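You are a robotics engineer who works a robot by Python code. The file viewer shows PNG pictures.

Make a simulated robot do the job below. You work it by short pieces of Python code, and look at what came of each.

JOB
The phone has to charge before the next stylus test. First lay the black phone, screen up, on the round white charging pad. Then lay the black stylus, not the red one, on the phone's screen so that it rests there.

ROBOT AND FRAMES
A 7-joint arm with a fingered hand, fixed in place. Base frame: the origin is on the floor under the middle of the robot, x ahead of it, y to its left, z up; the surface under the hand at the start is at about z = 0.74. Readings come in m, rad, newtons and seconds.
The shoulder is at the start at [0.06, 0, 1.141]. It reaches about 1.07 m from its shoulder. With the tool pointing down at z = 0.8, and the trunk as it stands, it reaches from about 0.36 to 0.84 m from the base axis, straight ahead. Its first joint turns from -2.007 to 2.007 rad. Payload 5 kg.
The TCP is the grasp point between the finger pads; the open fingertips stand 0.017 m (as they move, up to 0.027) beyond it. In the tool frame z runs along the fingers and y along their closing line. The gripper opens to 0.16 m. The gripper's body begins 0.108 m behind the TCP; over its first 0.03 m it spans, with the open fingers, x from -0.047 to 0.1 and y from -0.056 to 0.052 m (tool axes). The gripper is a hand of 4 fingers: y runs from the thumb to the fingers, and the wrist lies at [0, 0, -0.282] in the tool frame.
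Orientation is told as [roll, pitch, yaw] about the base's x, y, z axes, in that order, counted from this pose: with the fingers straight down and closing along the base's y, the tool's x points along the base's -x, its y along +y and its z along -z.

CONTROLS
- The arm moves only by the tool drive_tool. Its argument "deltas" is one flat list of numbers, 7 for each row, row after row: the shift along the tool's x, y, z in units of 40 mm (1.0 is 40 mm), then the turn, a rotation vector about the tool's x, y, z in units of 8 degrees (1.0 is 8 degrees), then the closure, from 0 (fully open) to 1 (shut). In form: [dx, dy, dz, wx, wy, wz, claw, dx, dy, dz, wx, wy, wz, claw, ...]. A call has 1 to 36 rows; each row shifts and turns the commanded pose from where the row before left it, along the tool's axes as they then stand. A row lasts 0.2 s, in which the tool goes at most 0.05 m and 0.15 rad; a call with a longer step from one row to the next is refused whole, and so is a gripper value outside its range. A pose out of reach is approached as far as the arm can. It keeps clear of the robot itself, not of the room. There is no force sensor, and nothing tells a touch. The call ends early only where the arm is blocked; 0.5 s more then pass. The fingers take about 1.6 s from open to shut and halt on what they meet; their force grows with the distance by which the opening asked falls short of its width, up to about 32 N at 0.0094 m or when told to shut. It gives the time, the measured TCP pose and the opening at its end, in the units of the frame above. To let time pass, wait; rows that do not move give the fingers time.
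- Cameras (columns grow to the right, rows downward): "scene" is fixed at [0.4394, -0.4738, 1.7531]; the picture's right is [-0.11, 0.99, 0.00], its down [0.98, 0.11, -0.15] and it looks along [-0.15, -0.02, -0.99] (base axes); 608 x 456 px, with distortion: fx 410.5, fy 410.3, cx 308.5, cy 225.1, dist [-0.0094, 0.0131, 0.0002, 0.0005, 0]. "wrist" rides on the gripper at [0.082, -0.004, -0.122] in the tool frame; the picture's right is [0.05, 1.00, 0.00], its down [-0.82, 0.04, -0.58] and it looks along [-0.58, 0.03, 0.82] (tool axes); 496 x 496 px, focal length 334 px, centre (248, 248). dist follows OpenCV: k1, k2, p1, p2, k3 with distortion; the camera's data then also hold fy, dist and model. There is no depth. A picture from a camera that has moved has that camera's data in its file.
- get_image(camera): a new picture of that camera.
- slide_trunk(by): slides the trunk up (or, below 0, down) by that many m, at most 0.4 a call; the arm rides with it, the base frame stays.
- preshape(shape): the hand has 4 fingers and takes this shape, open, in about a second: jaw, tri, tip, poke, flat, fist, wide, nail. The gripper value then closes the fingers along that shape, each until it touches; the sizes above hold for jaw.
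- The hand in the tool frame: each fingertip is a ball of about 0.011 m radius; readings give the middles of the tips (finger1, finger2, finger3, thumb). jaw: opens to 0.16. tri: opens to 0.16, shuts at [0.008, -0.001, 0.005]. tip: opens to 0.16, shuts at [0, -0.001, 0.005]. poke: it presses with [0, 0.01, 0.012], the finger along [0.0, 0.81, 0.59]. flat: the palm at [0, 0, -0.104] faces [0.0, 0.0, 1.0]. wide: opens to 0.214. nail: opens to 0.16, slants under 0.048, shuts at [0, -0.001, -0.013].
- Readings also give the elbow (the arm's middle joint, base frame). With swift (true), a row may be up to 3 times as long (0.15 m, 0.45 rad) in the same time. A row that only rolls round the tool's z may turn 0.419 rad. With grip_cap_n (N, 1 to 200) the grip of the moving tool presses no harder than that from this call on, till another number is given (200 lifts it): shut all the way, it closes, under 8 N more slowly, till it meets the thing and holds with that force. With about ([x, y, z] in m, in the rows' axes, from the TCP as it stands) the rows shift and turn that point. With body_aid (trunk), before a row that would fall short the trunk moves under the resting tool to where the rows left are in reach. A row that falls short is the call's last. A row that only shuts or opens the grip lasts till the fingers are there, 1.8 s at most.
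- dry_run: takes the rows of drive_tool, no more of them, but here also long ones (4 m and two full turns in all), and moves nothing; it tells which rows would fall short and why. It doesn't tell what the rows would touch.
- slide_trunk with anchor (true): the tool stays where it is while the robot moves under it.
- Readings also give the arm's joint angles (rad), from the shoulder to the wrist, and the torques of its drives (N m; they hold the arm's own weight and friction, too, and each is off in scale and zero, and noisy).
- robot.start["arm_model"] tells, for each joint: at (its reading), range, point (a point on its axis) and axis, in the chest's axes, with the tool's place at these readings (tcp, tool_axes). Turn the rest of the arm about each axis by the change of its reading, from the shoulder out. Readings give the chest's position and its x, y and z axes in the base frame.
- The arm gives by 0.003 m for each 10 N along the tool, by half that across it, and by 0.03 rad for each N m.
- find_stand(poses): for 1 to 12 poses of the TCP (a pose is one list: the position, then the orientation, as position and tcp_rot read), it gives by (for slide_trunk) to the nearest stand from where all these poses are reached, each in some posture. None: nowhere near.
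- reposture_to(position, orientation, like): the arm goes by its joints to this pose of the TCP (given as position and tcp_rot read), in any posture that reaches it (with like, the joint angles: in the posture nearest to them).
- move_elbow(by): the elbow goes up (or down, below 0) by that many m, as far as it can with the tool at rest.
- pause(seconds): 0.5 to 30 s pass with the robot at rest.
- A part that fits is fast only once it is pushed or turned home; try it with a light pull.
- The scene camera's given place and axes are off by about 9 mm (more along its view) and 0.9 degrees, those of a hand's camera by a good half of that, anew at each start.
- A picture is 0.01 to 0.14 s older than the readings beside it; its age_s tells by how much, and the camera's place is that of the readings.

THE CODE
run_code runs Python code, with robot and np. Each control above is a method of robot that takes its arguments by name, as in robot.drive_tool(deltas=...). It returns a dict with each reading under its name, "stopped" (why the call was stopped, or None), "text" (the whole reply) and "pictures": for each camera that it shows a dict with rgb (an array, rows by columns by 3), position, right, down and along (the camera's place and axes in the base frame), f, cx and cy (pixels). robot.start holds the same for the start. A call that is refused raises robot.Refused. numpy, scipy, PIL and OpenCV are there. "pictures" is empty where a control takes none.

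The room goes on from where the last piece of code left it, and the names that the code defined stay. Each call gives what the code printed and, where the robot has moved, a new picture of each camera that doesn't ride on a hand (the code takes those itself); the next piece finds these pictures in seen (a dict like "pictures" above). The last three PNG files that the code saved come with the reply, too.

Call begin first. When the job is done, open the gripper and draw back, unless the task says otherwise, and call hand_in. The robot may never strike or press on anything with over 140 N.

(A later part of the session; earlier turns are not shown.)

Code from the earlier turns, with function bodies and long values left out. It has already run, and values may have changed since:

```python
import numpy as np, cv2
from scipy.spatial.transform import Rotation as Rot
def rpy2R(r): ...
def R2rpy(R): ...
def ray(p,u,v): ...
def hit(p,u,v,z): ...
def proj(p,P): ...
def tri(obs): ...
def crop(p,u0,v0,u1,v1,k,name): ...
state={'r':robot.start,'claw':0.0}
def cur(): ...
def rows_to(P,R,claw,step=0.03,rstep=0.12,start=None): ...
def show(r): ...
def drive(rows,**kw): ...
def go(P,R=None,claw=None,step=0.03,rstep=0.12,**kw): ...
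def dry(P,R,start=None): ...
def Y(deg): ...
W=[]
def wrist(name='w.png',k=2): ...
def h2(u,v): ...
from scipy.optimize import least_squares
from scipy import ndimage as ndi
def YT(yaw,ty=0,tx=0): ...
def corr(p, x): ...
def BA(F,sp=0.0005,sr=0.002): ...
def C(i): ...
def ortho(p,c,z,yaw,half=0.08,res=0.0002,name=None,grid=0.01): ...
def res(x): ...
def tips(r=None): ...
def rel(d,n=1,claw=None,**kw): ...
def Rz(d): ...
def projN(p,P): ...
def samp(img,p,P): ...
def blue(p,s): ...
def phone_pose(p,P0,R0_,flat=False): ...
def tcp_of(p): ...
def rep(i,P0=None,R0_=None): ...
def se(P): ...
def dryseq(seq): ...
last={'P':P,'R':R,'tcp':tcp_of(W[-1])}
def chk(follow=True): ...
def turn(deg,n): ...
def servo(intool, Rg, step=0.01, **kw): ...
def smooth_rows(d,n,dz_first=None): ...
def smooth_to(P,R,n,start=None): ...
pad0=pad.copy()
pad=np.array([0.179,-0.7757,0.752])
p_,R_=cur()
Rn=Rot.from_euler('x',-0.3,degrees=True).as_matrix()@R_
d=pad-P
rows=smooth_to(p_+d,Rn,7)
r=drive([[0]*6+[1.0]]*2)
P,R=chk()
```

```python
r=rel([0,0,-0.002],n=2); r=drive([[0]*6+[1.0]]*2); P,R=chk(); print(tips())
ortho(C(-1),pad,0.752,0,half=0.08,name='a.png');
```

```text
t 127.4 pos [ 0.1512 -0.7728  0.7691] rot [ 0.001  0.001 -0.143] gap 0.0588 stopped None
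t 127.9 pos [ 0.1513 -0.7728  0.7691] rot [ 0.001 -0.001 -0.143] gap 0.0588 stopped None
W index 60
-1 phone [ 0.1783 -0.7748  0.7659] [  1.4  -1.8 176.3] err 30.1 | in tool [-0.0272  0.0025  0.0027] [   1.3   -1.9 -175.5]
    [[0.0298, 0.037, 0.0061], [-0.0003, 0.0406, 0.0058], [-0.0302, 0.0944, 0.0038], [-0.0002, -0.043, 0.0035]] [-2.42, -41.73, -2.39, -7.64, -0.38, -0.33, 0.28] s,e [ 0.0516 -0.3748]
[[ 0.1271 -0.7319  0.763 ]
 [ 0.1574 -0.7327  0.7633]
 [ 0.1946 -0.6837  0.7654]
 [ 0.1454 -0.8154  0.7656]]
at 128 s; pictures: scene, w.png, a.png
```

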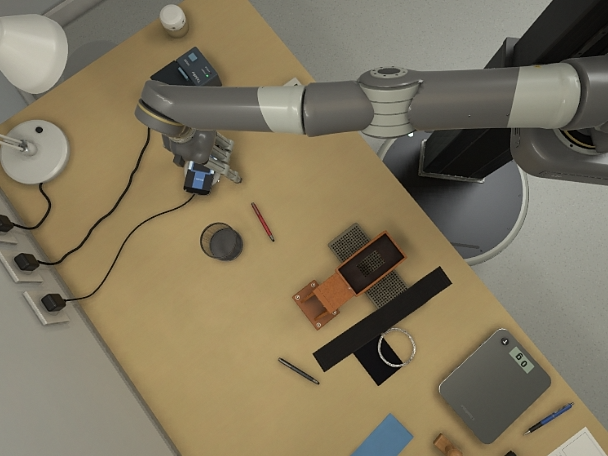

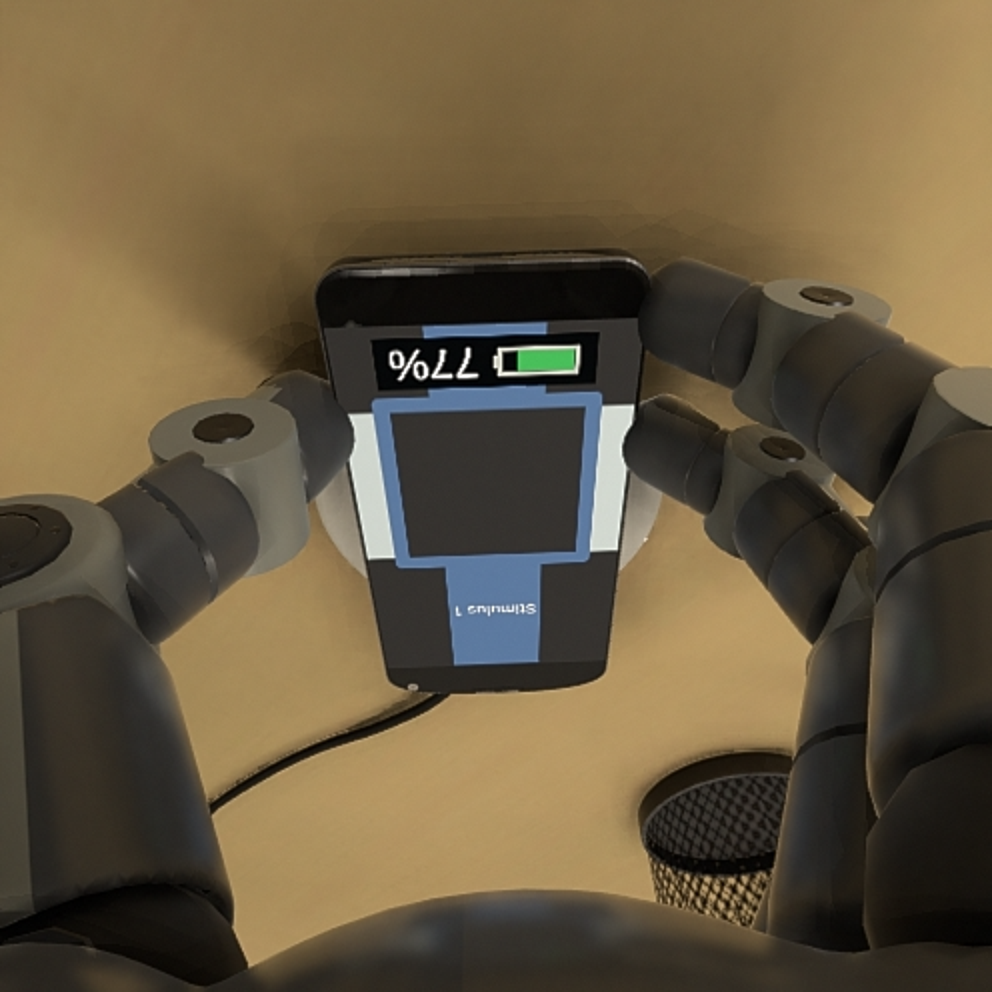

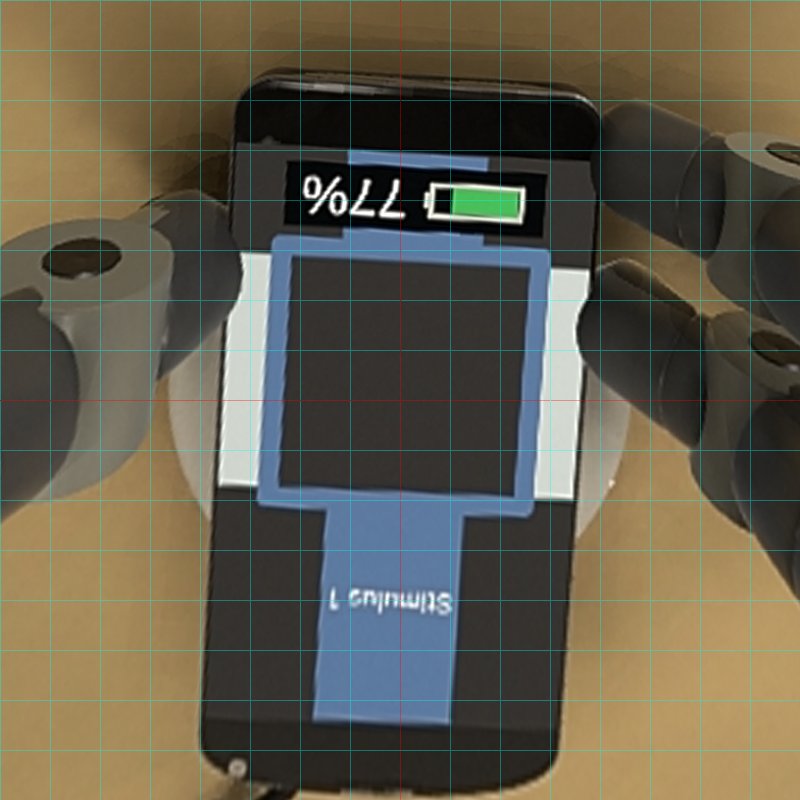

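```python
gx,gy=np.meshgrid(np.arange(-0.0545,0.052,0.0006),np.arange(-0.0275,0.0276,0.0006),indexing='ij')
G=np.stack([gx.ravel(),gy.ravel(),0*gx.ravel()],1); G=G[G[:,0]<0.036]
r=rel([0,0,-0.001],n=1)
r=drive([[0]*6+[1.0]]*3,grip_cap_n=6); P,R=chk()
r=drive([[0]*6+[1.0]]*3,grip_cap_n=2); P,R=chk()
r=drive([[0]*6+[c] for c in [0.6,0.57,0.54,0.51,0.48]]); P,R=chk(False); print(tips())
ortho(C(-1),pad,0.752,0,half=0.08,name='a.png');
```

```text
t 128.3 pos [ 0.1513 -0.7727  0.7686] rot [ 0.001 -0.001 -0.141] gap 0.0588 stopped None
t 129.4 pos [ 0.1507 -0.774   0.7681] rot [ 0.001 -0.001 -0.143] gap 0.0605 stopped None
W index 61
-1 phone [ 0.1784 -0.7725  0.7644] [  0.7  -0.3 176.1] err 6.2 | in tool [-0.0272  0.0025  0.0021] [   0.7   -0.3 -175.8]
    [[0.0297, 0.039, 0.0065], [0.0001, 0.0422, 0.0053], [-0.0301, 0.0945, 0.0053], [-0.0003, -0.0444, 0.0043]] [-1.51, -41.57, -2.21, -7.91, -0.37, -0.35, 0.24] s,e [ 0.0533 -0.3732]
t 130.5 pos [ 0.1507 -0.774   0.7683] rot [ 0.001 -0.001 -0.143] gap 0.0612 stopped None
W index 62
-1 phone [ 0.1783 -0.7726  0.7644] [  0.6   0.1 175.9] err 6.2 | in tool [-0.0271  0.0024  0.0023] [   0.6    0.1 -176. ]
    [[0.0306, 0.0402, 0.0067], [0.0001, 0.0422, 0.0053], [-0.0296, 0.1125, -0.0054], [0.0001, -0.0451, 0.0047]] [-1.96, -40.48, -2.21, -7.88, -0.31, -0.44, 0.26] s,e [ 0.0532 -0.3732]
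t 132.6 pos [ 0.1511 -0.7735  0.7682] rot [ 0.001 -0.001 -0.143] gap 0.0821 stopped None
W index 63
-1 phone [ 0.1784 -0.7754  0.7648] [ -6.2  -0.6 175.2] err 6.2 | in tool [-0.0271  0.0014  0.0015] [  -6.3   -0.7 -176.7]
    [[0.0297, 0.0526, 0.0069], [-0.0011, 0.0507, 0.006], [-0.0297, 0.1215, -0.0111], [0.0001, -0.0541, 0.0043]] [-1.57, -41.25, -2.5, -8.01, -0.48, -0.34, 0.25] s,e [ 0.0512 -0.3753]
[[ 0.1292 -0.7172  0.7613]
 [ 0.1594 -0.7235  0.7623]
 [ 0.1978 -0.6575  0.7795]
 [ 0.1433 -0.827   0.7638]]
at 133 s; pictures: scene, w.png, a.png
```

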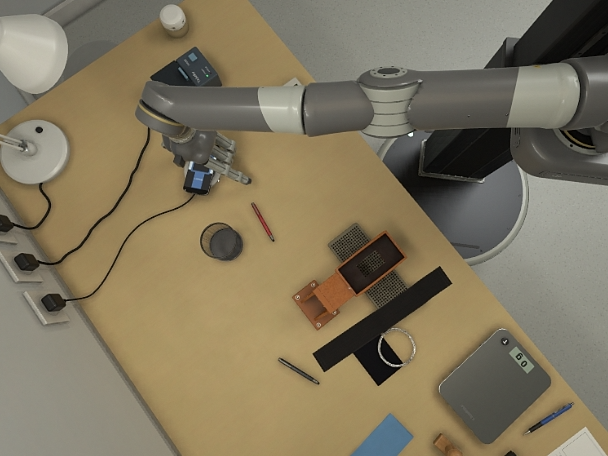

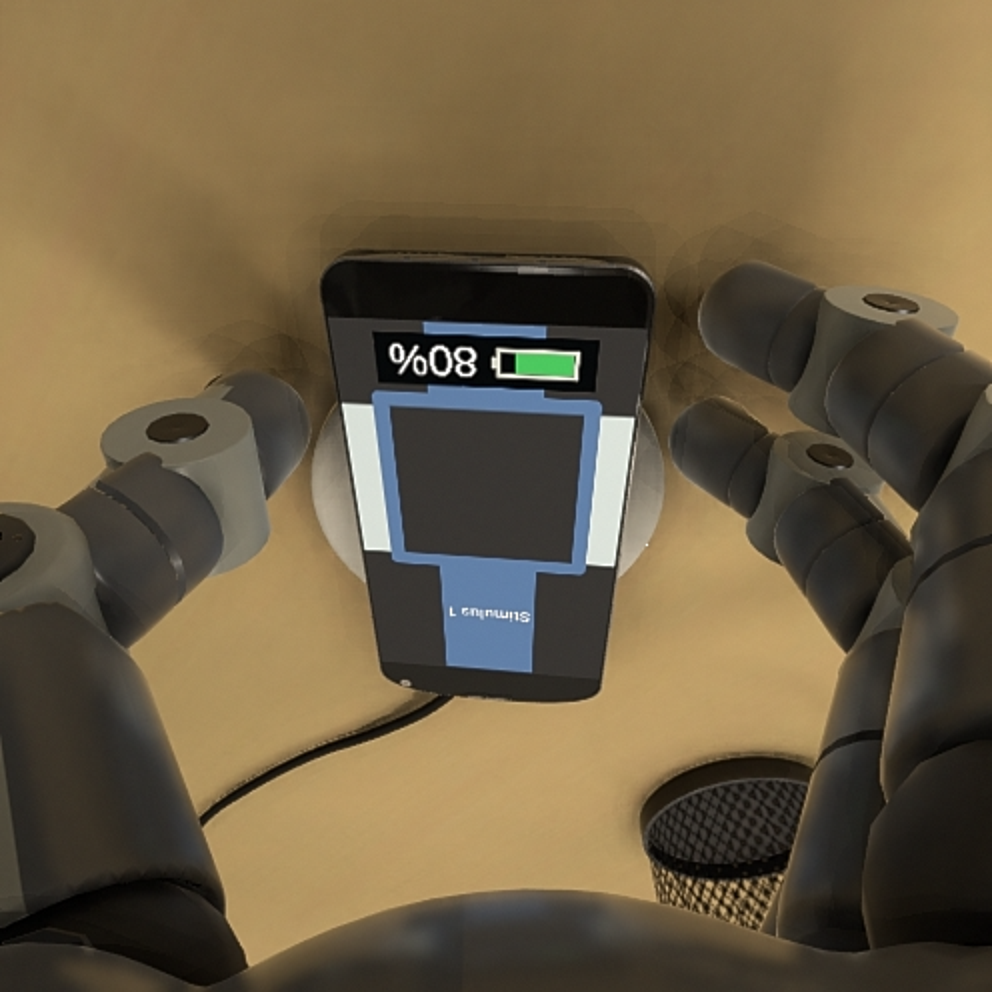

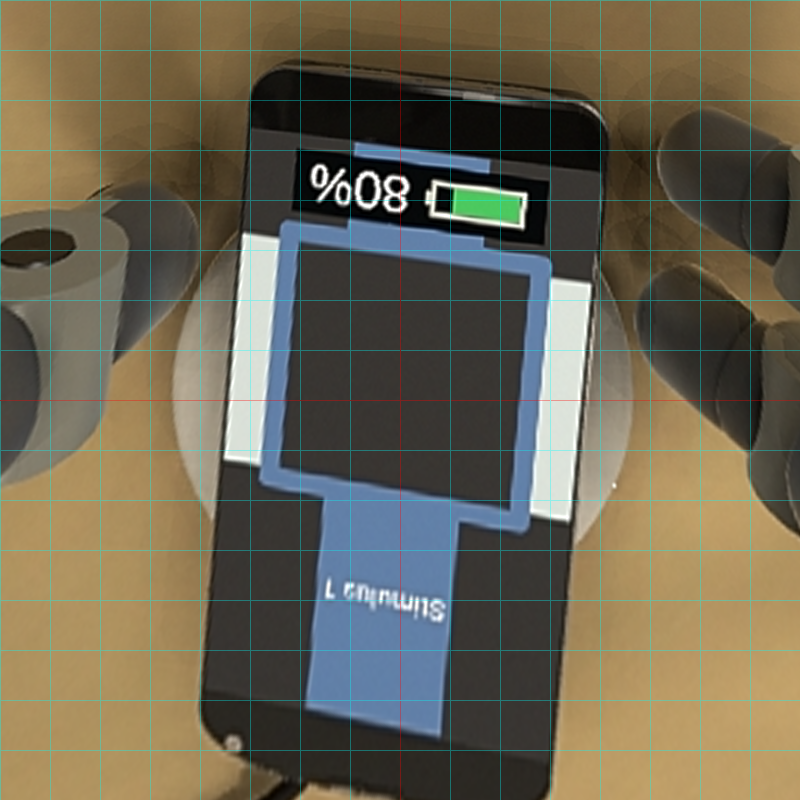

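```python
r=rel([0,0.002,0.03],n=4)
r=rel([0,0.03,0.13],n=6)
r=robot.slide_trunk(by=-0.075); state['r']=r; show(r); print(r['chest position'])
r=robot.preshape(shape='jaw'); state['r']=r; state['claw']=0
r=go([0.15,-0.75,0.86],Y(0)); P,R=chk(False)
wrist('w1.png')
r=go([0.178,-0.76,0.86],Y(85),rstep=0.14); P,R=chk(False); print(r['text'])
```

```text
t 133.8 pos [ 0.1511 -0.7704  0.7964] rot [ 0.001 -0.001 -0.143] gap 0.0821 stopped None
t 135.5 pos [ 0.1519 -0.7411  0.9267] rot [-0.001 -0.001 -0.143] gap 0.0821 stopped None
t 136.9 pos [ 0.1521 -0.7415  0.8538] rot [-0.001 -0.001 -0.143] gap 0.0821 stopped None
[0.0002, -0.0003, 1.0602]
t 138.7 pos [ 0.15   -0.7491  0.8588] rot [ 0.002 -0.003  0.002] gap 0.1598 stopped None
W index 64
-1 phone [ 0.1787 -0.7763  0.7658] [ -6.3  -0.5 175.3] err 5.9 | in tool [-0.0287 -0.0269  0.0931] [ -6.3  -0.5 175.1]
    [[0.03, 0.0897, 0.0061], [0.0006, 0.091, 0.0063], [-0.0303, 0.0895, 0.0095], [-0.0004, -0.0928, 0.0038]] [-1.99, -40.04, -5.79, -8.09, -0.5, -0.31, 0.27] s,e [ 0.0508 -0.3762]
W index 65
t 141.4 pos [ 0.178  -0.7617  0.8598] rot [0.002 0.006 1.482] gap 0.1598 stopped None
W index 66
-1 phone [ 0.1802 -0.7776  0.7645] [ -6.6  -0.4 175.2] err 17.3 | in tool [ 0.0168 -0.0019  0.0946] [-7.  -0.4 90.2]
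    [[0.03, 0.0897, 0.0061], [0.0006, 0.091, 0.0063], [-0.0303, 0.0895, 0.0095], [-0.0004, -0.0928, 0.0038]] [-2.06, -40.86, -3.4, -10.58, -0.54, -0.41, 0.24] s,e [ 0.051  -0.3781]
clock: 141.4
position: [0.178, -0.7617, 0.8598]
tcp_rot: [0.002, 0.006, 1.482]
finger_gap: 0.1598
shape: jaw
fingertips: [[0.03, 0.0897, 0.0061], [0.0006, 0.091, 0.0063], [-0.0303, 0.0895, 0.0095], [-0.0004, -0.0928, 0.0038]]
joint angles: [1.276, 1.225, -0.534, 0.546, -0.028, 1.723, 1.155]
joint torques: [-2.06, -40.86, -3.4, -10.58, -0.54, -0.41, 0.24]
elbow: [0.1507, -0.3641, 1.1563]
joints allow a turn about the tool's z of: [1.92, -4.363]
trunk travel left (down, up): [-0.669, 0.321]
chest position: [0.0001, -0.0003, 1.0602]
chest axes: [[1.0, 0.0, 0.0001], [0.0, 1.0, 0.0002], [-0.0001, -0.0002, 1.0]]
at 141 s; pictures: scene, w1.png, w.png
```

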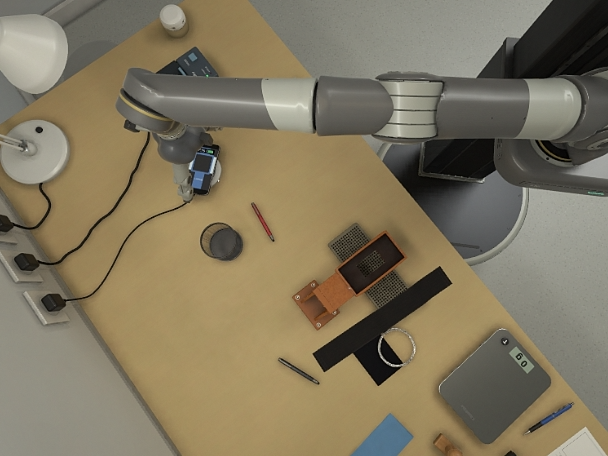

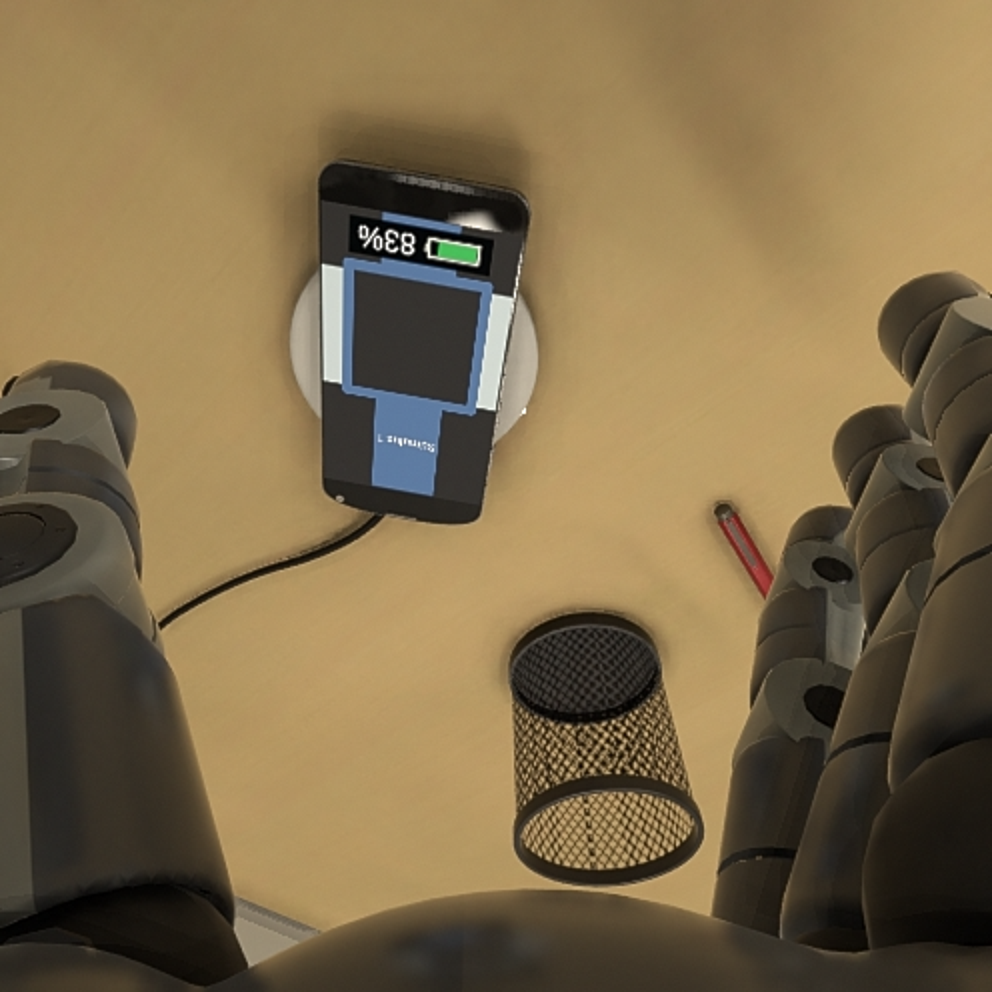

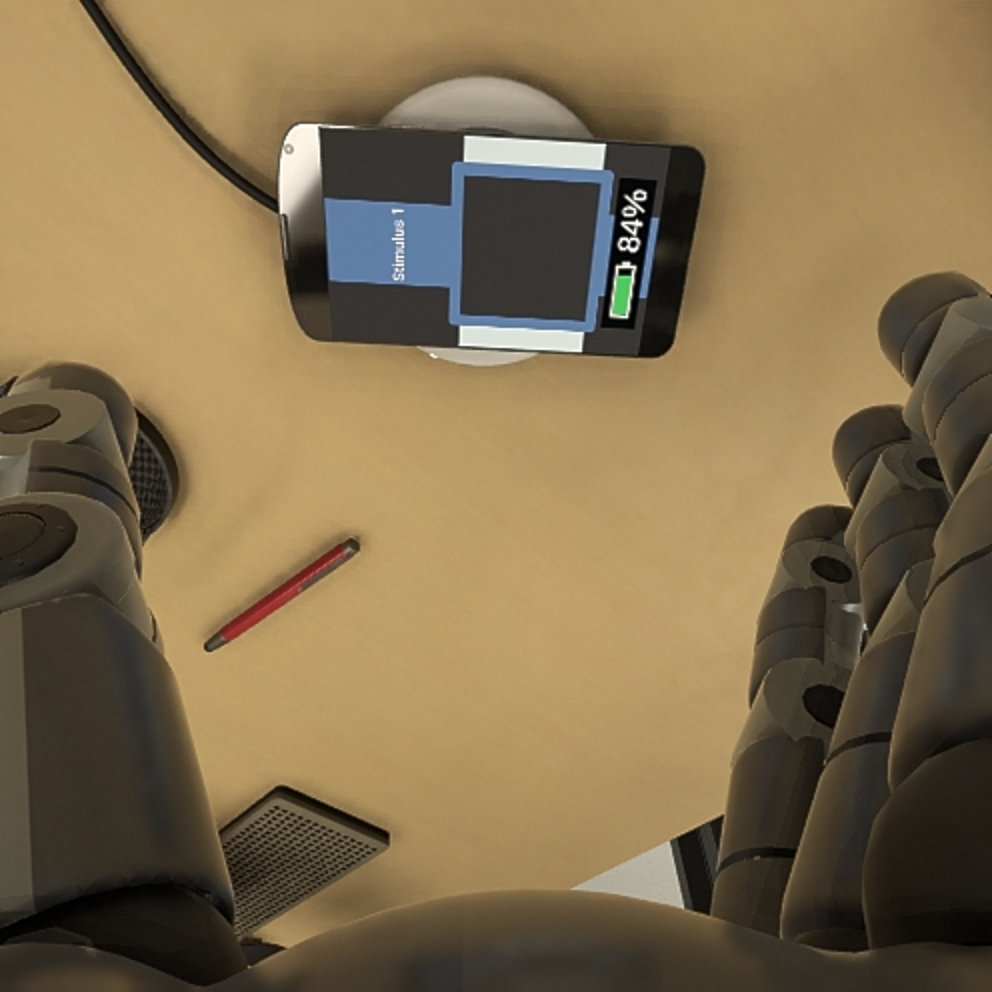

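```python
r=drive([[0]*6+[0.5]]*2,grip_cap_n=20); print(r['fingertips'])
r=robot.preshape(shape='jaw'); state['r']=r; state['claw']=0; print(r['fingertips'])
Rg=YT(85.3,0,-0.7)
gx,gy=np.meshgrid(np.arange(-0.051,0.036,0.0006),np.arange(-0.0275,0.0276,0.0006),indexing='ij')
G=np.stack([gx.ravel(),gy.ravel(),0*gx.ravel()],1)
P,R=chk(False)
r=servo([0.0,-0.001,0.04],Rg,0.015); print(r['text']); P,R=chk(False)
```

```text
t 144.0 pos [ 0.1792 -0.7606  0.8603] rot [0.002 0.006 1.48 ] gap 0.0792 stopped None
[[0.0298, 0.0502, 0.006], [0.0008, 0.0503, 0.0064], [-0.0295, 0.0505, 0.0069], [0.0002, -0.0519, 0.0041]]
[[0.0302, 0.0872, 0.0075], [0.0001, 0.0897, 0.006], [-0.0308, 0.0893, 0.006], [-0.0004, -0.0905, 0.0048]]
W index 67
-1 phone [ 0.1786 -0.777   0.7644] [ -5.6  -0.7 175.3] err 3.5 | in tool [ 0.0167 -0.0015  0.0947] [-6.  -0.6 90.4]
    [[0.0302, 0.0872, 0.0075], [0.0001, 0.0897, 0.006], [-0.0308, 0.0893, 0.006], [-0.0004, -0.0905, 0.0048]] [-1.64, -40.51, -2.96, -10.57, -0.57, -0.43, 0.24] s,e [ 0.0503 -0.3765]
t 146.2 pos [ 0.1776 -0.7743  0.8183] rot [0.007 0.002 1.489] gap 0.1597 stopped None
clock: 146.2
position: [0.1776, -0.7743, 0.8183]
tcp_rot: [0.007, 0.002, 1.489]
finger_gap: 0.1597
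shape: jaw
fingertips: [[0.0285, 0.0918, 0.0071], [0.0001, 0.0897, 0.006], [-0.0303, 0.0912, 0.0059], [0.0007, -0.0934, 0.0046]]
joint angles: [1.37, 1.374, -0.346, 0.283, -0.237, 1.815, 1.192]
joint torques: [-1.66, -42.07, -1.5, -11.0, -0.41, -0.5, 0.23]
elbow: [0.1243, -0.3813, 1.0897]
out of reach, approached as far as the arm can: row 4 (row 4: the arm is stretched; short by 0.012 m and 0.0 rad)
joints allow a turn about the tool's z of: [1.745, -4.189]
trunk travel left (down, up): [-0.669, 0.321]
chest position: [0.0005, -0.0006, 1.0503]
chest axes: [[1.0, 0.0, 0.0], [0.0, 1.0, 0.0006], [0.0, -0.0006, 1.0]]
W index 68
-1 phone [ 0.178  -0.7773  0.7634] [ -5.6  -0.7 175.3] err 2.8 | in tool [ 0.0046 -0.0003  0.0524] [-5.7 -0.4 89.9]
    [[0.0285, 0.0918, 0.0071], [0.0001, 0.0897, 0.006], [-0.0303, 0.0912, 0.0059], [0.0007, -0.0934, 0.0046]] [-1.66, -42.07, -1.5, -11.0, -0.41, -0.5, 0.23] s,e [ 0.0496 -0.3763]
at 146 s; pictures: scene, w.png
```

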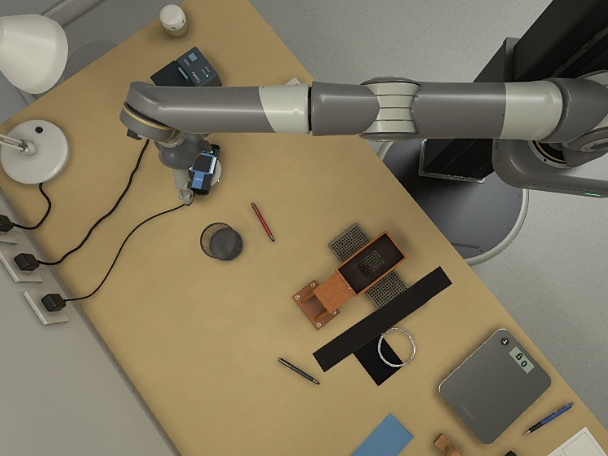

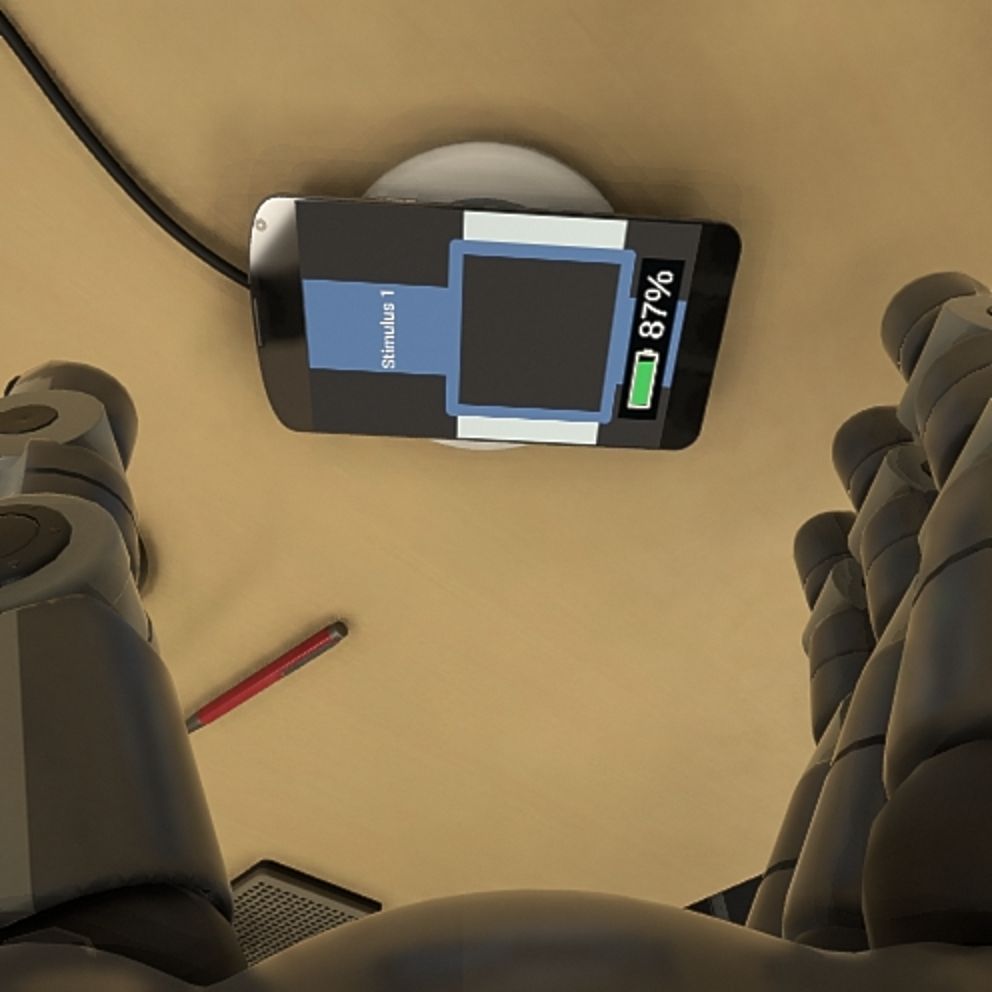

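```python
def RX(d): return Rot.from_euler('x',d,degrees=True).as_matrix()
Rg=RX(-1.2)@YT(85.3,0,-0.7)
r=servo([0.0005,-0.001,0.018],Rg,0.012); print(r['joint angles'],'reach' in r['text']); P,R=chk(False)
r=drive([[0]*6+[0.08]]*2)
r=servo([0.0005,-0.001,-0.0005],Rg,0.005); print(r['joint angles'],'reach' in r['text']); P,R=chk(False); print(tips())
```

```text
t 147.3 pos [ 0.1781 -0.776   0.7835] rot [0.013 0.018 1.489] gap 0.1597 stopped None
[1.354, 1.384, -0.33, 0.379, -0.185, 1.655, 1.251] False
W index 69
-1 phone [ 0.1776 -0.7774  0.7657] [ -5.7  -0.7 175.3] err 2.7 | in tool [ 0.0012 -0.0003  0.0179] [-6.9 -0.1 89.8]
    [[0.0285, 0.0918, 0.0071], [0.0001, 0.0897, 0.006], [-0.0303, 0.0912, 0.0059], [0.0007, -0.0934, 0.0046]] [-0.83, -42.04, -1.67, -11.18, -0.61, -0.38, 0.35] s,e [ 0.0493 -0.3762]
t 148.6 pos [ 0.1778 -0.7764  0.7832] rot [0.011 0.02  1.491] gap 0.1461 stopped None
t 150.4 pos [ 0.1759 -0.7783  0.7642] rot [0.012 0.02  1.484] gap 0.147 stopped None
[1.361, 1.421, -0.328, 0.351, -0.178, 1.641, 1.265] False
W index 70
-1 phone [ 0.1775 -0.7765  0.7653] [ -5.8  -0.8 175.1] err 2.7 | in tool [-0.0002 -0.0016 -0.0011] [-6.9 -0.1 90.3]
    [[0.03, 0.084, 0.0057], [0.0001, 0.0848, 0.0057], [-0.0301, 0.0845, 0.0068], [-0.0001, -0.0862, 0.0038]] [-1.13, -42.19, -1.97, -10.95, -0.67, -0.4, 0.24] s,e [ 0.0498 -0.3754]
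[[ 0.0895 -0.801   0.7601]
 [ 0.0913 -0.7711  0.7595]
 [ 0.0942 -0.7411  0.7578]
 [ 0.2617 -0.7858  0.7594]]
at 150 s; pictures: scene, w.png
```

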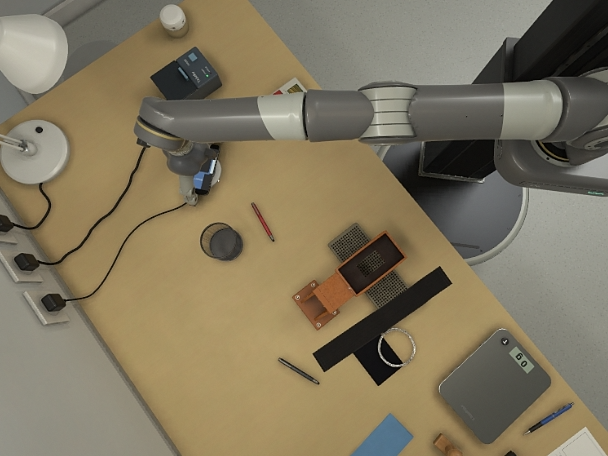

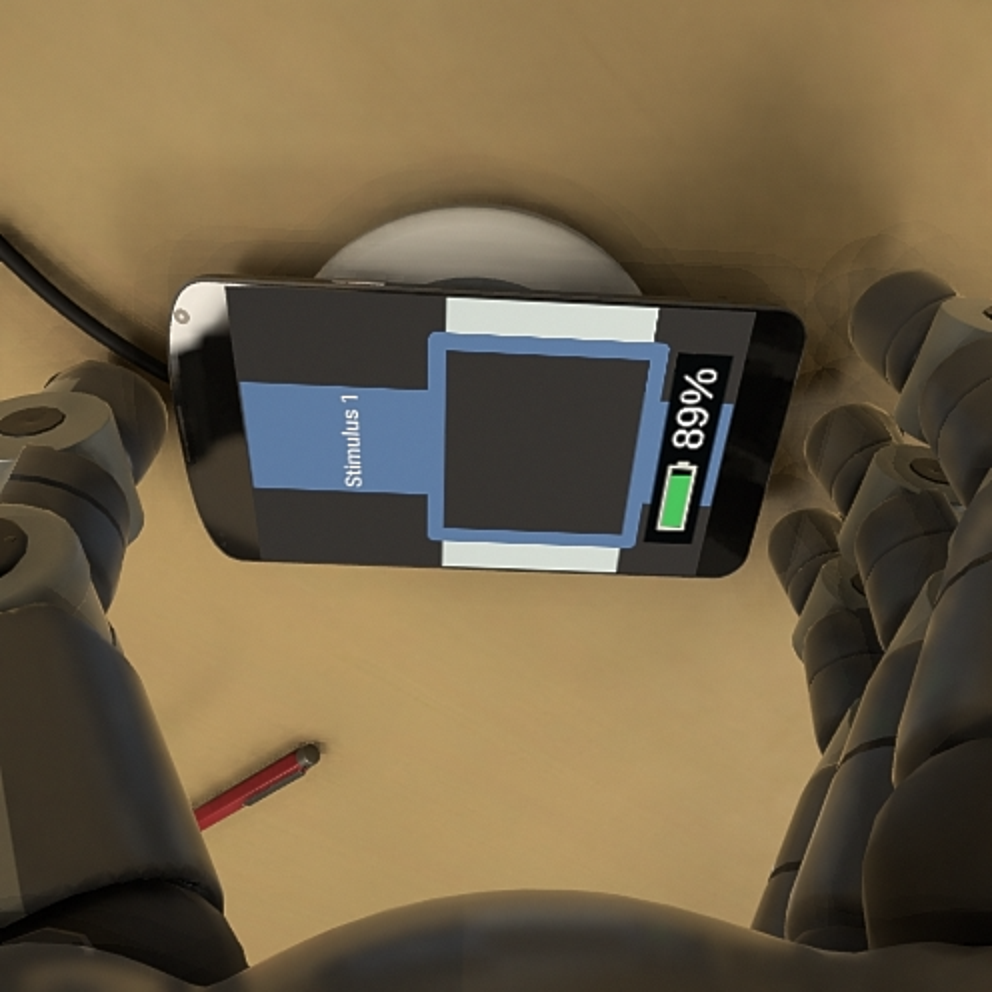

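```python
r=rel([0,0,0.001],n=1); r=drive([[0]*6+[0.12]]*2); P,R=chk(False)
r=drive([[0]*6+[1.0]]*5,grip_cap_n=5); P,R=chk(False)
r=drive([[0]*6+[1.0]]*4,grip_cap_n=18); P,R=chk(False)
```

```text
t 150.8 pos [ 0.1754 -0.7785  0.7656] rot [0.012 0.02  1.484] gap 0.147 stopped None
t 152.2 pos [ 0.1752 -0.7785  0.7654] rot [0.012 0.02  1.484] gap 0.1394 stopped None
W index 71
-1 phone [ 0.1771 -0.7806  0.7659] [ -5.8  -0.5 175.1] err 2.9 | in tool [ 0.0024 -0.001  -0.0001] [-6.9  0.2 90.1]
    [[0.0304, 0.0815, 0.0057], [-0.0001, 0.0792, 0.0063], [-0.0301, 0.0806, 0.0064], [0.0, -0.0826, 0.0044]] [-1.57, -41.83, -1.31, -11.09, -0.51, -0.39, 0.24] s,e [ 0.0466 -0.378 ]
t 154.0 pos [ 0.1755 -0.7784  0.7657] rot [0.012 0.02  1.484] gap 0.1243 stopped None
W index 72
-1 phone [ 0.1786 -0.781   0.7659] [ -6.2  -1.  175.6] err 2.9 | in tool [ 0.0028 -0.0023  0.0001] [-7.2 -0.3 90.6]
    [[0.03, 0.0718, 0.0062], [-0.0002, 0.072, 0.0062], [-0.0301, 0.0693, 0.0059], [0.001, -0.0798, 0.0038]] [-1.14, -41.87, -1.58, -11.0, -0.59, -0.67, 0.26] s,e [ 0.0474 -0.3794]
t 154.9 pos [ 0.1752 -0.7785  0.7653] rot [0.012 0.02  1.484] gap 0.1217 stopped None
W index 73
-1 phone [ 0.1785 -0.7812  0.7659] [ -6.1  -1.  175.6] err 3.0 | in tool [ 0.0029 -0.0025 -0.0003] [-7.1 -0.3 90.6]
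    [[0.0302, 0.0714, 0.0059], [-0.0003, 0.071, 0.0061], [-0.0299, 0.0696, 0.0066], [0.001, -0.0798, 0.0038]] [-2.0, -42.21, -1.29, -11.24, -0.53, -0.51, 0.29] s,e [ 0.0472 -0.3795]
at 155 s; pictures: scene, w.png
```

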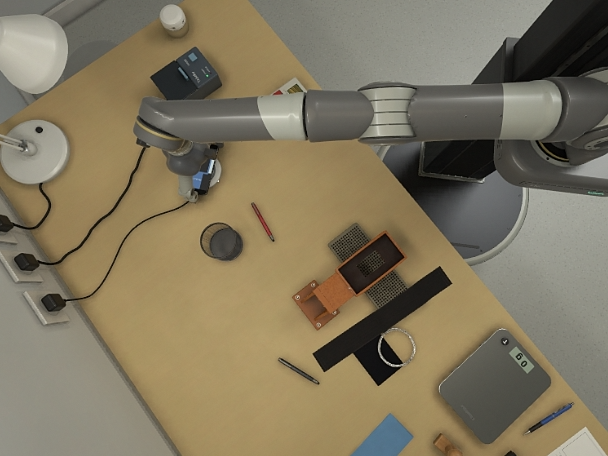

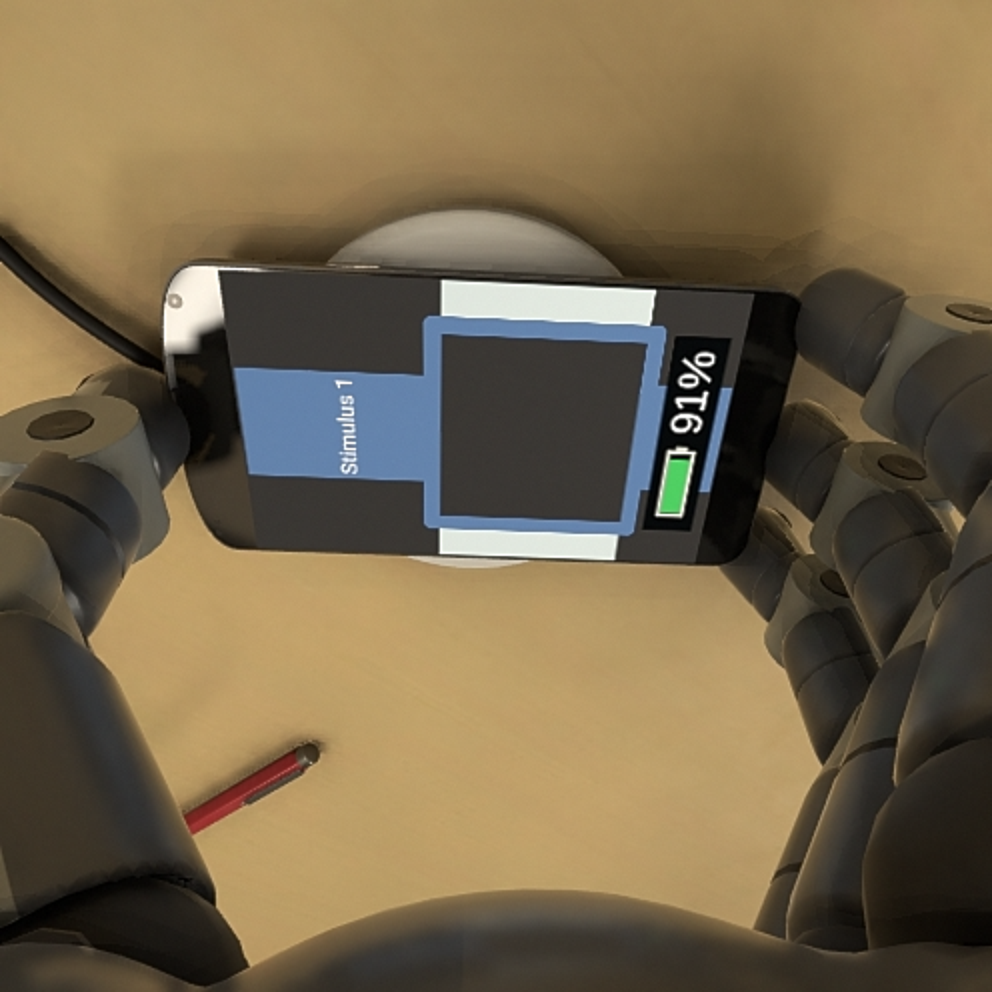

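```python
def phone_to(Pw,yaw,n,roll=0,pitch=0):
    tp,tR=tcp_of(W[-1]); it=tR.T@(last['P']-tp); iR=tR.T@last['R']
    Rn=Rot.from_euler('xyz',[roll,pitch,yaw],degrees=True).as_matrix()@iR.T
    r=drive(smooth_to(np.array(Pw)-Rn@it,Rn,n,(tp,tR))+[[0]*6+[state['claw']]])
    if 'out of reach' in r['text']: print(r['text'])
    return r
r=drive(smooth_rows(np.array([0,0.001,0.008]),4)); P,R=chk()
phone_to([P[0],P[1]+0.003,0.783],175.6,7); P,R=chk()
phone_to([0.180,-0.718,0.783],175.6,8); P,R=chk()
ortho(C(-1),pad,0.752,0,half=0.1,res=0.00025,name='a.png');
```

```text
t 156.1 pos [ 0.1759 -0.7759  0.7732] rot [0.012 0.02  1.484] gap 0.1213 stopped None
W index 74
-1 phone [ 0.1778 -0.778   0.7717] [ -6.2  -1.  175.6] err 3.0 | in tool [ 0.0029 -0.0026 -0.0002] [-7.3 -0.3 90.6]
    [[0.0302, 0.0714, 0.0059], [-0.0003, 0.071, 0.0061], [-0.0299, 0.0696, 0.0066], [0.001, -0.0798, 0.0038]] [-1.6, -42.98, -1.8, -11.89, -0.52, -0.43, 0.28] s,e [ 0.049  -0.3766]
t 158.4 pos [ 0.1754 -0.775   0.785 ] rot [-0.004  0.126  1.482] gap 0.1213 stopped None
W index 75
-1 phone [ 0.1795 -0.7754  0.785 ] [ -0.   -0.  175.7] err 2.9 | in tool [ 0.003  -0.0026 -0.0002] [-7.3 -0.3 90.6]
    [[0.0302, 0.0714, 0.0059], [-0.0003, 0.071, 0.0061], [-0.0299, 0.0696, 0.0066], [0.001, -0.0798, 0.0038]] [-1.89, -41.09, -2.49, -11.76, -0.6, -0.58, 0.17] s,e [ 0.052 -0.376]
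t 160.3 pos [ 0.1754 -0.7178  0.7831] rot [-0.004  0.126  1.482] gap 0.1213 stopped None
W index 76
-1 phone [ 0.1795 -0.7189  0.7825] [ -0.1   0.  175.7] err 2.9 | in tool [ 0.003  -0.0026 -0.0002] [-7.3 -0.3 90.6]
    [[0.0302, 0.0714, 0.0059], [-0.0003, 0.071, 0.0061], [-0.0299, 0.0696, 0.0066], [0.001, -0.0798, 0.0038]] [-1.88, -38.25, -2.81, -10.8, -0.61, -0.62, 0.3] s,e [ 0.092  -0.3362]
at 160 s; pictures: scene, w.png, a.png
```

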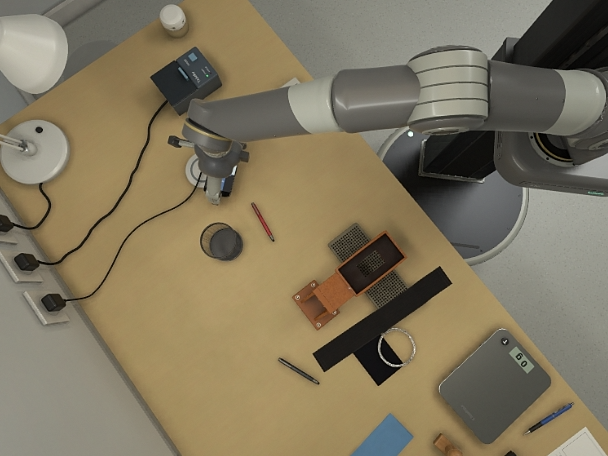

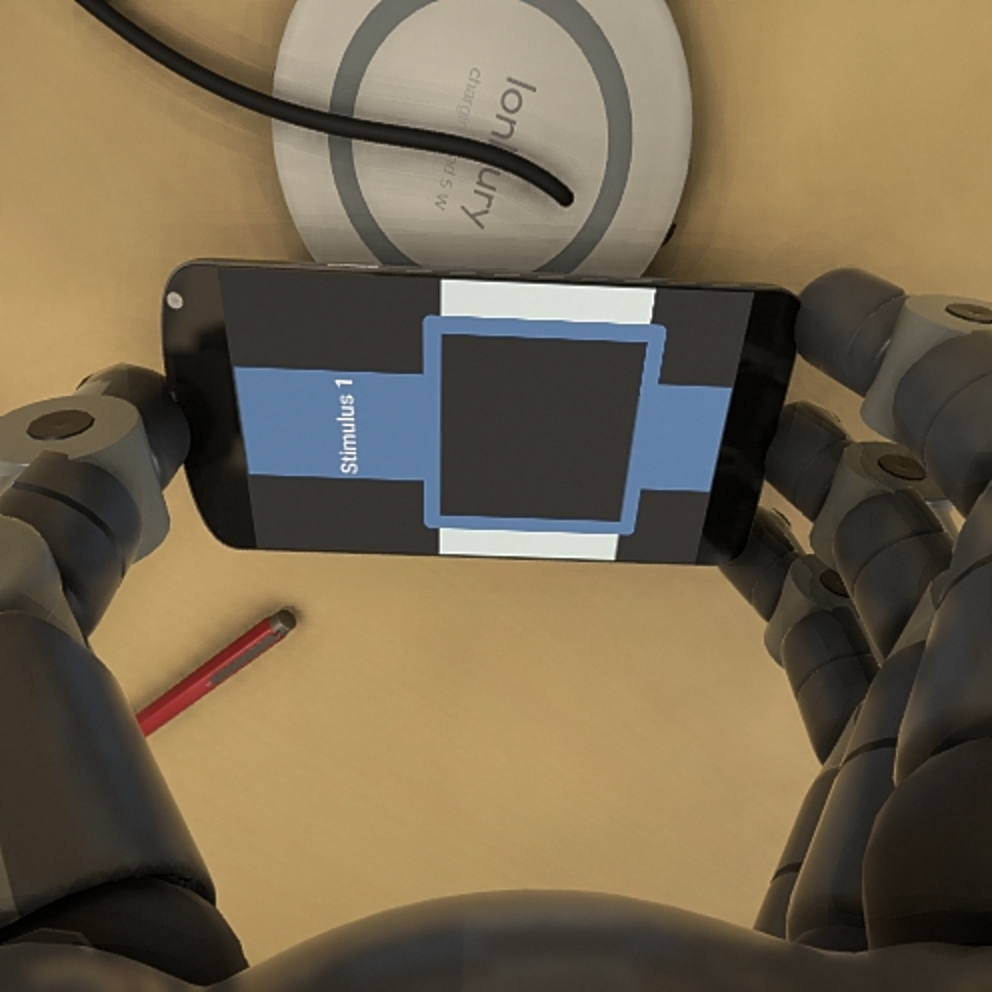

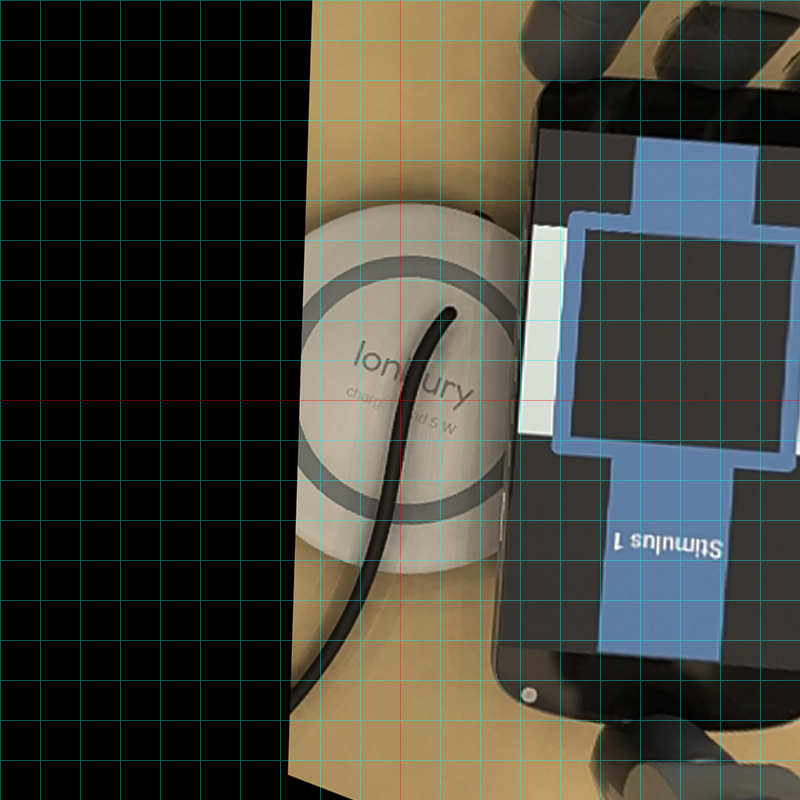

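```python
def ringfit(i,c0,z=0.752):
    c=C(i); g=ndi.gaussian_filter(W[i]['rgb'][...,0].astype(float),0.7); pts=[]
    for a in np.linspace(0,2*np.pi,120,endpoint=False):
        rr=np.arange(0.018,0.044,0.0002); Pw=np.array([c0[0],c0[1],z])+np.outer(rr,[np.cos(a),np.sin(a),0])
        u,v=projN(c,Pw)
        if u.min()<1 or v.min()<1 or u.max()>494 or v.max()>494: continue
        val=ndi.map_coordinates(g,[v,u],order=1); hi=np.percentile(val,70)
        if val.min()<0.42*hi or hi<110: continue
        m=val<0.8*hi
        if not 18<m.sum()<32 or m[0] or m[-1]: continue
        pts.append(Pw[m].mean(0)[:2])
    pts=np.array(pts)
    if len(pts)<10: return None
    o=least_squares(lambda x:1000*(np.linalg.norm(pts-x,axis=1)-0.0308),c0[:2],loss='soft_l1',f_scale=.3)
    print('ring',len(pts),o.x,'rel. start',o.x-pad0[:2],np.round(np.std(o.fun),2)); return o.x
ringfit(-1,[0.1765,-0.773])
phone_to([0.178,-0.719,0.7645],175.6,6); P,R=chk()
ringfit(-1,[0.1765,-0.773])
ortho(C(-1),pad,0.752,0,half=0.1,res=0.00025,name='a.png');
```

```text
ring 33 [ 0.1765 -0.7737] rel. start [ 0.0053 -0.0057] 0.18
t 161.8 pos [ 0.1731 -0.7158  0.7659] rot [-0.004  0.126  1.482] gap 0.1213 stopped None
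W index 77
-1 phone [ 0.1779 -0.7192  0.7654] [ -0.    0.  175.7] err 2.9 | in tool [ 0.003  -0.0026 -0.0002] [-7.3 -0.3 90.6]
    [[0.0302, 0.0714, 0.0059], [-0.0003, 0.071, 0.0061], [-0.0299, 0.0696, 0.0066], [0.001, -0.0798, 0.0038]] [-0.75, -39.07, -3.05, -10.38, -0.45, -0.83, 0.27] s,e [ 0.0907 -0.3352]
ring 29 [ 0.1768 -0.7746] rel. start [ 0.0056 -0.0066] 0.15
at 162 s; pictures: scene, w.png, a.png
```

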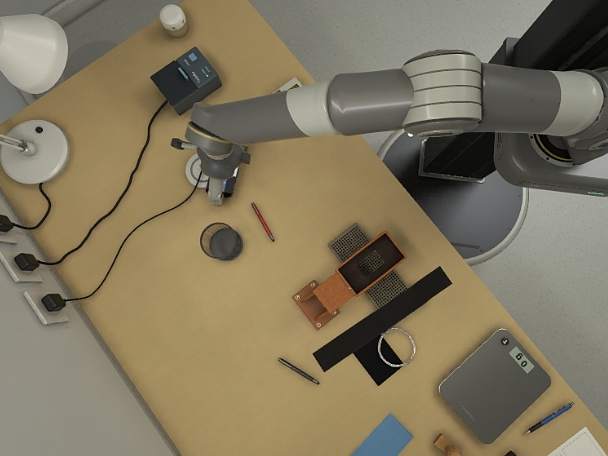

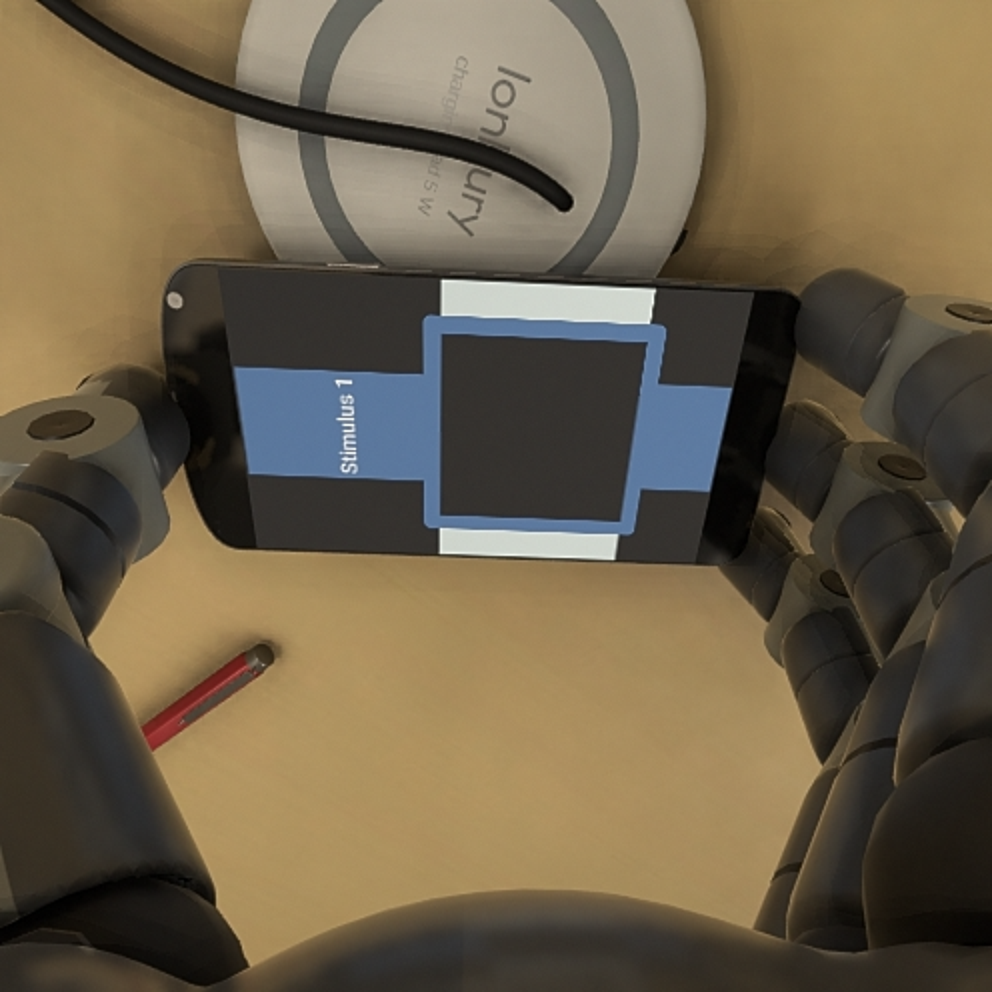

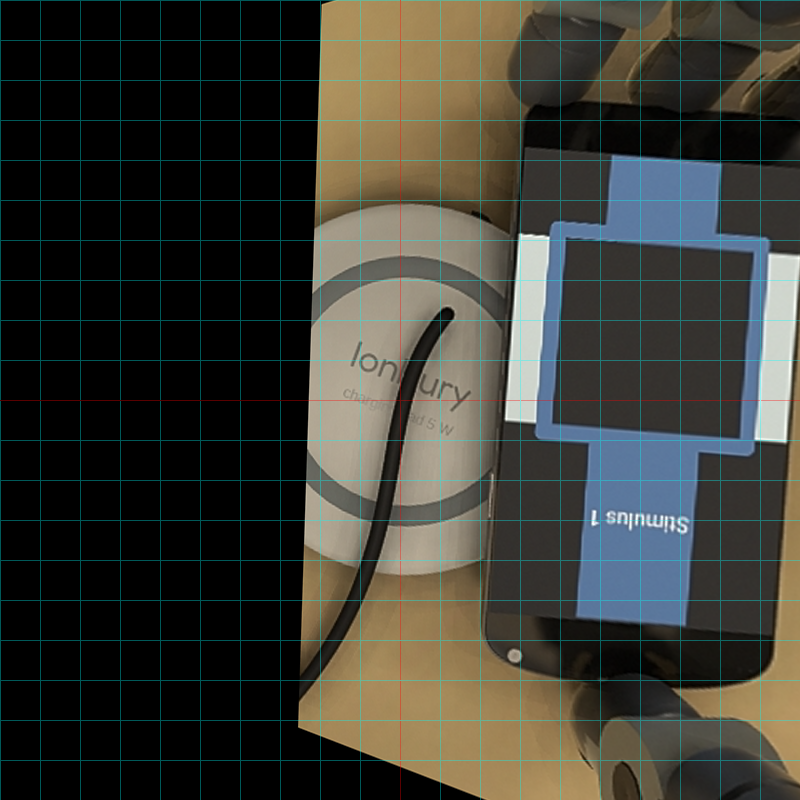

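```python
phone_to([0.178,-0.744,0.7638],175.6,8); P,R=chk()
c=ringfit(-1,[0.1765,-0.774])
ortho(C(-1),pad,0.752,0,half=0.1,res=0.00025,name='a.png');
```

```text
t 163.9 pos [ 0.1733 -0.7416  0.7639] rot [-0.005  0.135  1.474] gap 0.1213 stopped None
W index 78
-1 phone [ 0.1773 -0.7448  0.764 ] [  0.8  -0.2 175.3] err 2.8 | in tool [ 0.0031 -0.0027 -0.0004] [-6.9 -0.5 90.8]
    [[0.0298, 0.0699, 0.0059], [-0.0003, 0.071, 0.0061], [-0.0299, 0.0696, 0.0066], [0.001, -0.0798, 0.0038]] [-0.46, -38.36, -3.12, -10.7, -0.59, -0.52, 0.24] s,e [ 0.0721 -0.353 ]
ring 16 [ 0.1881 -0.7844] rel. start [ 0.0169 -0.0164] 0.03
at 164 s; pictures: scene, w.png, a.png
```

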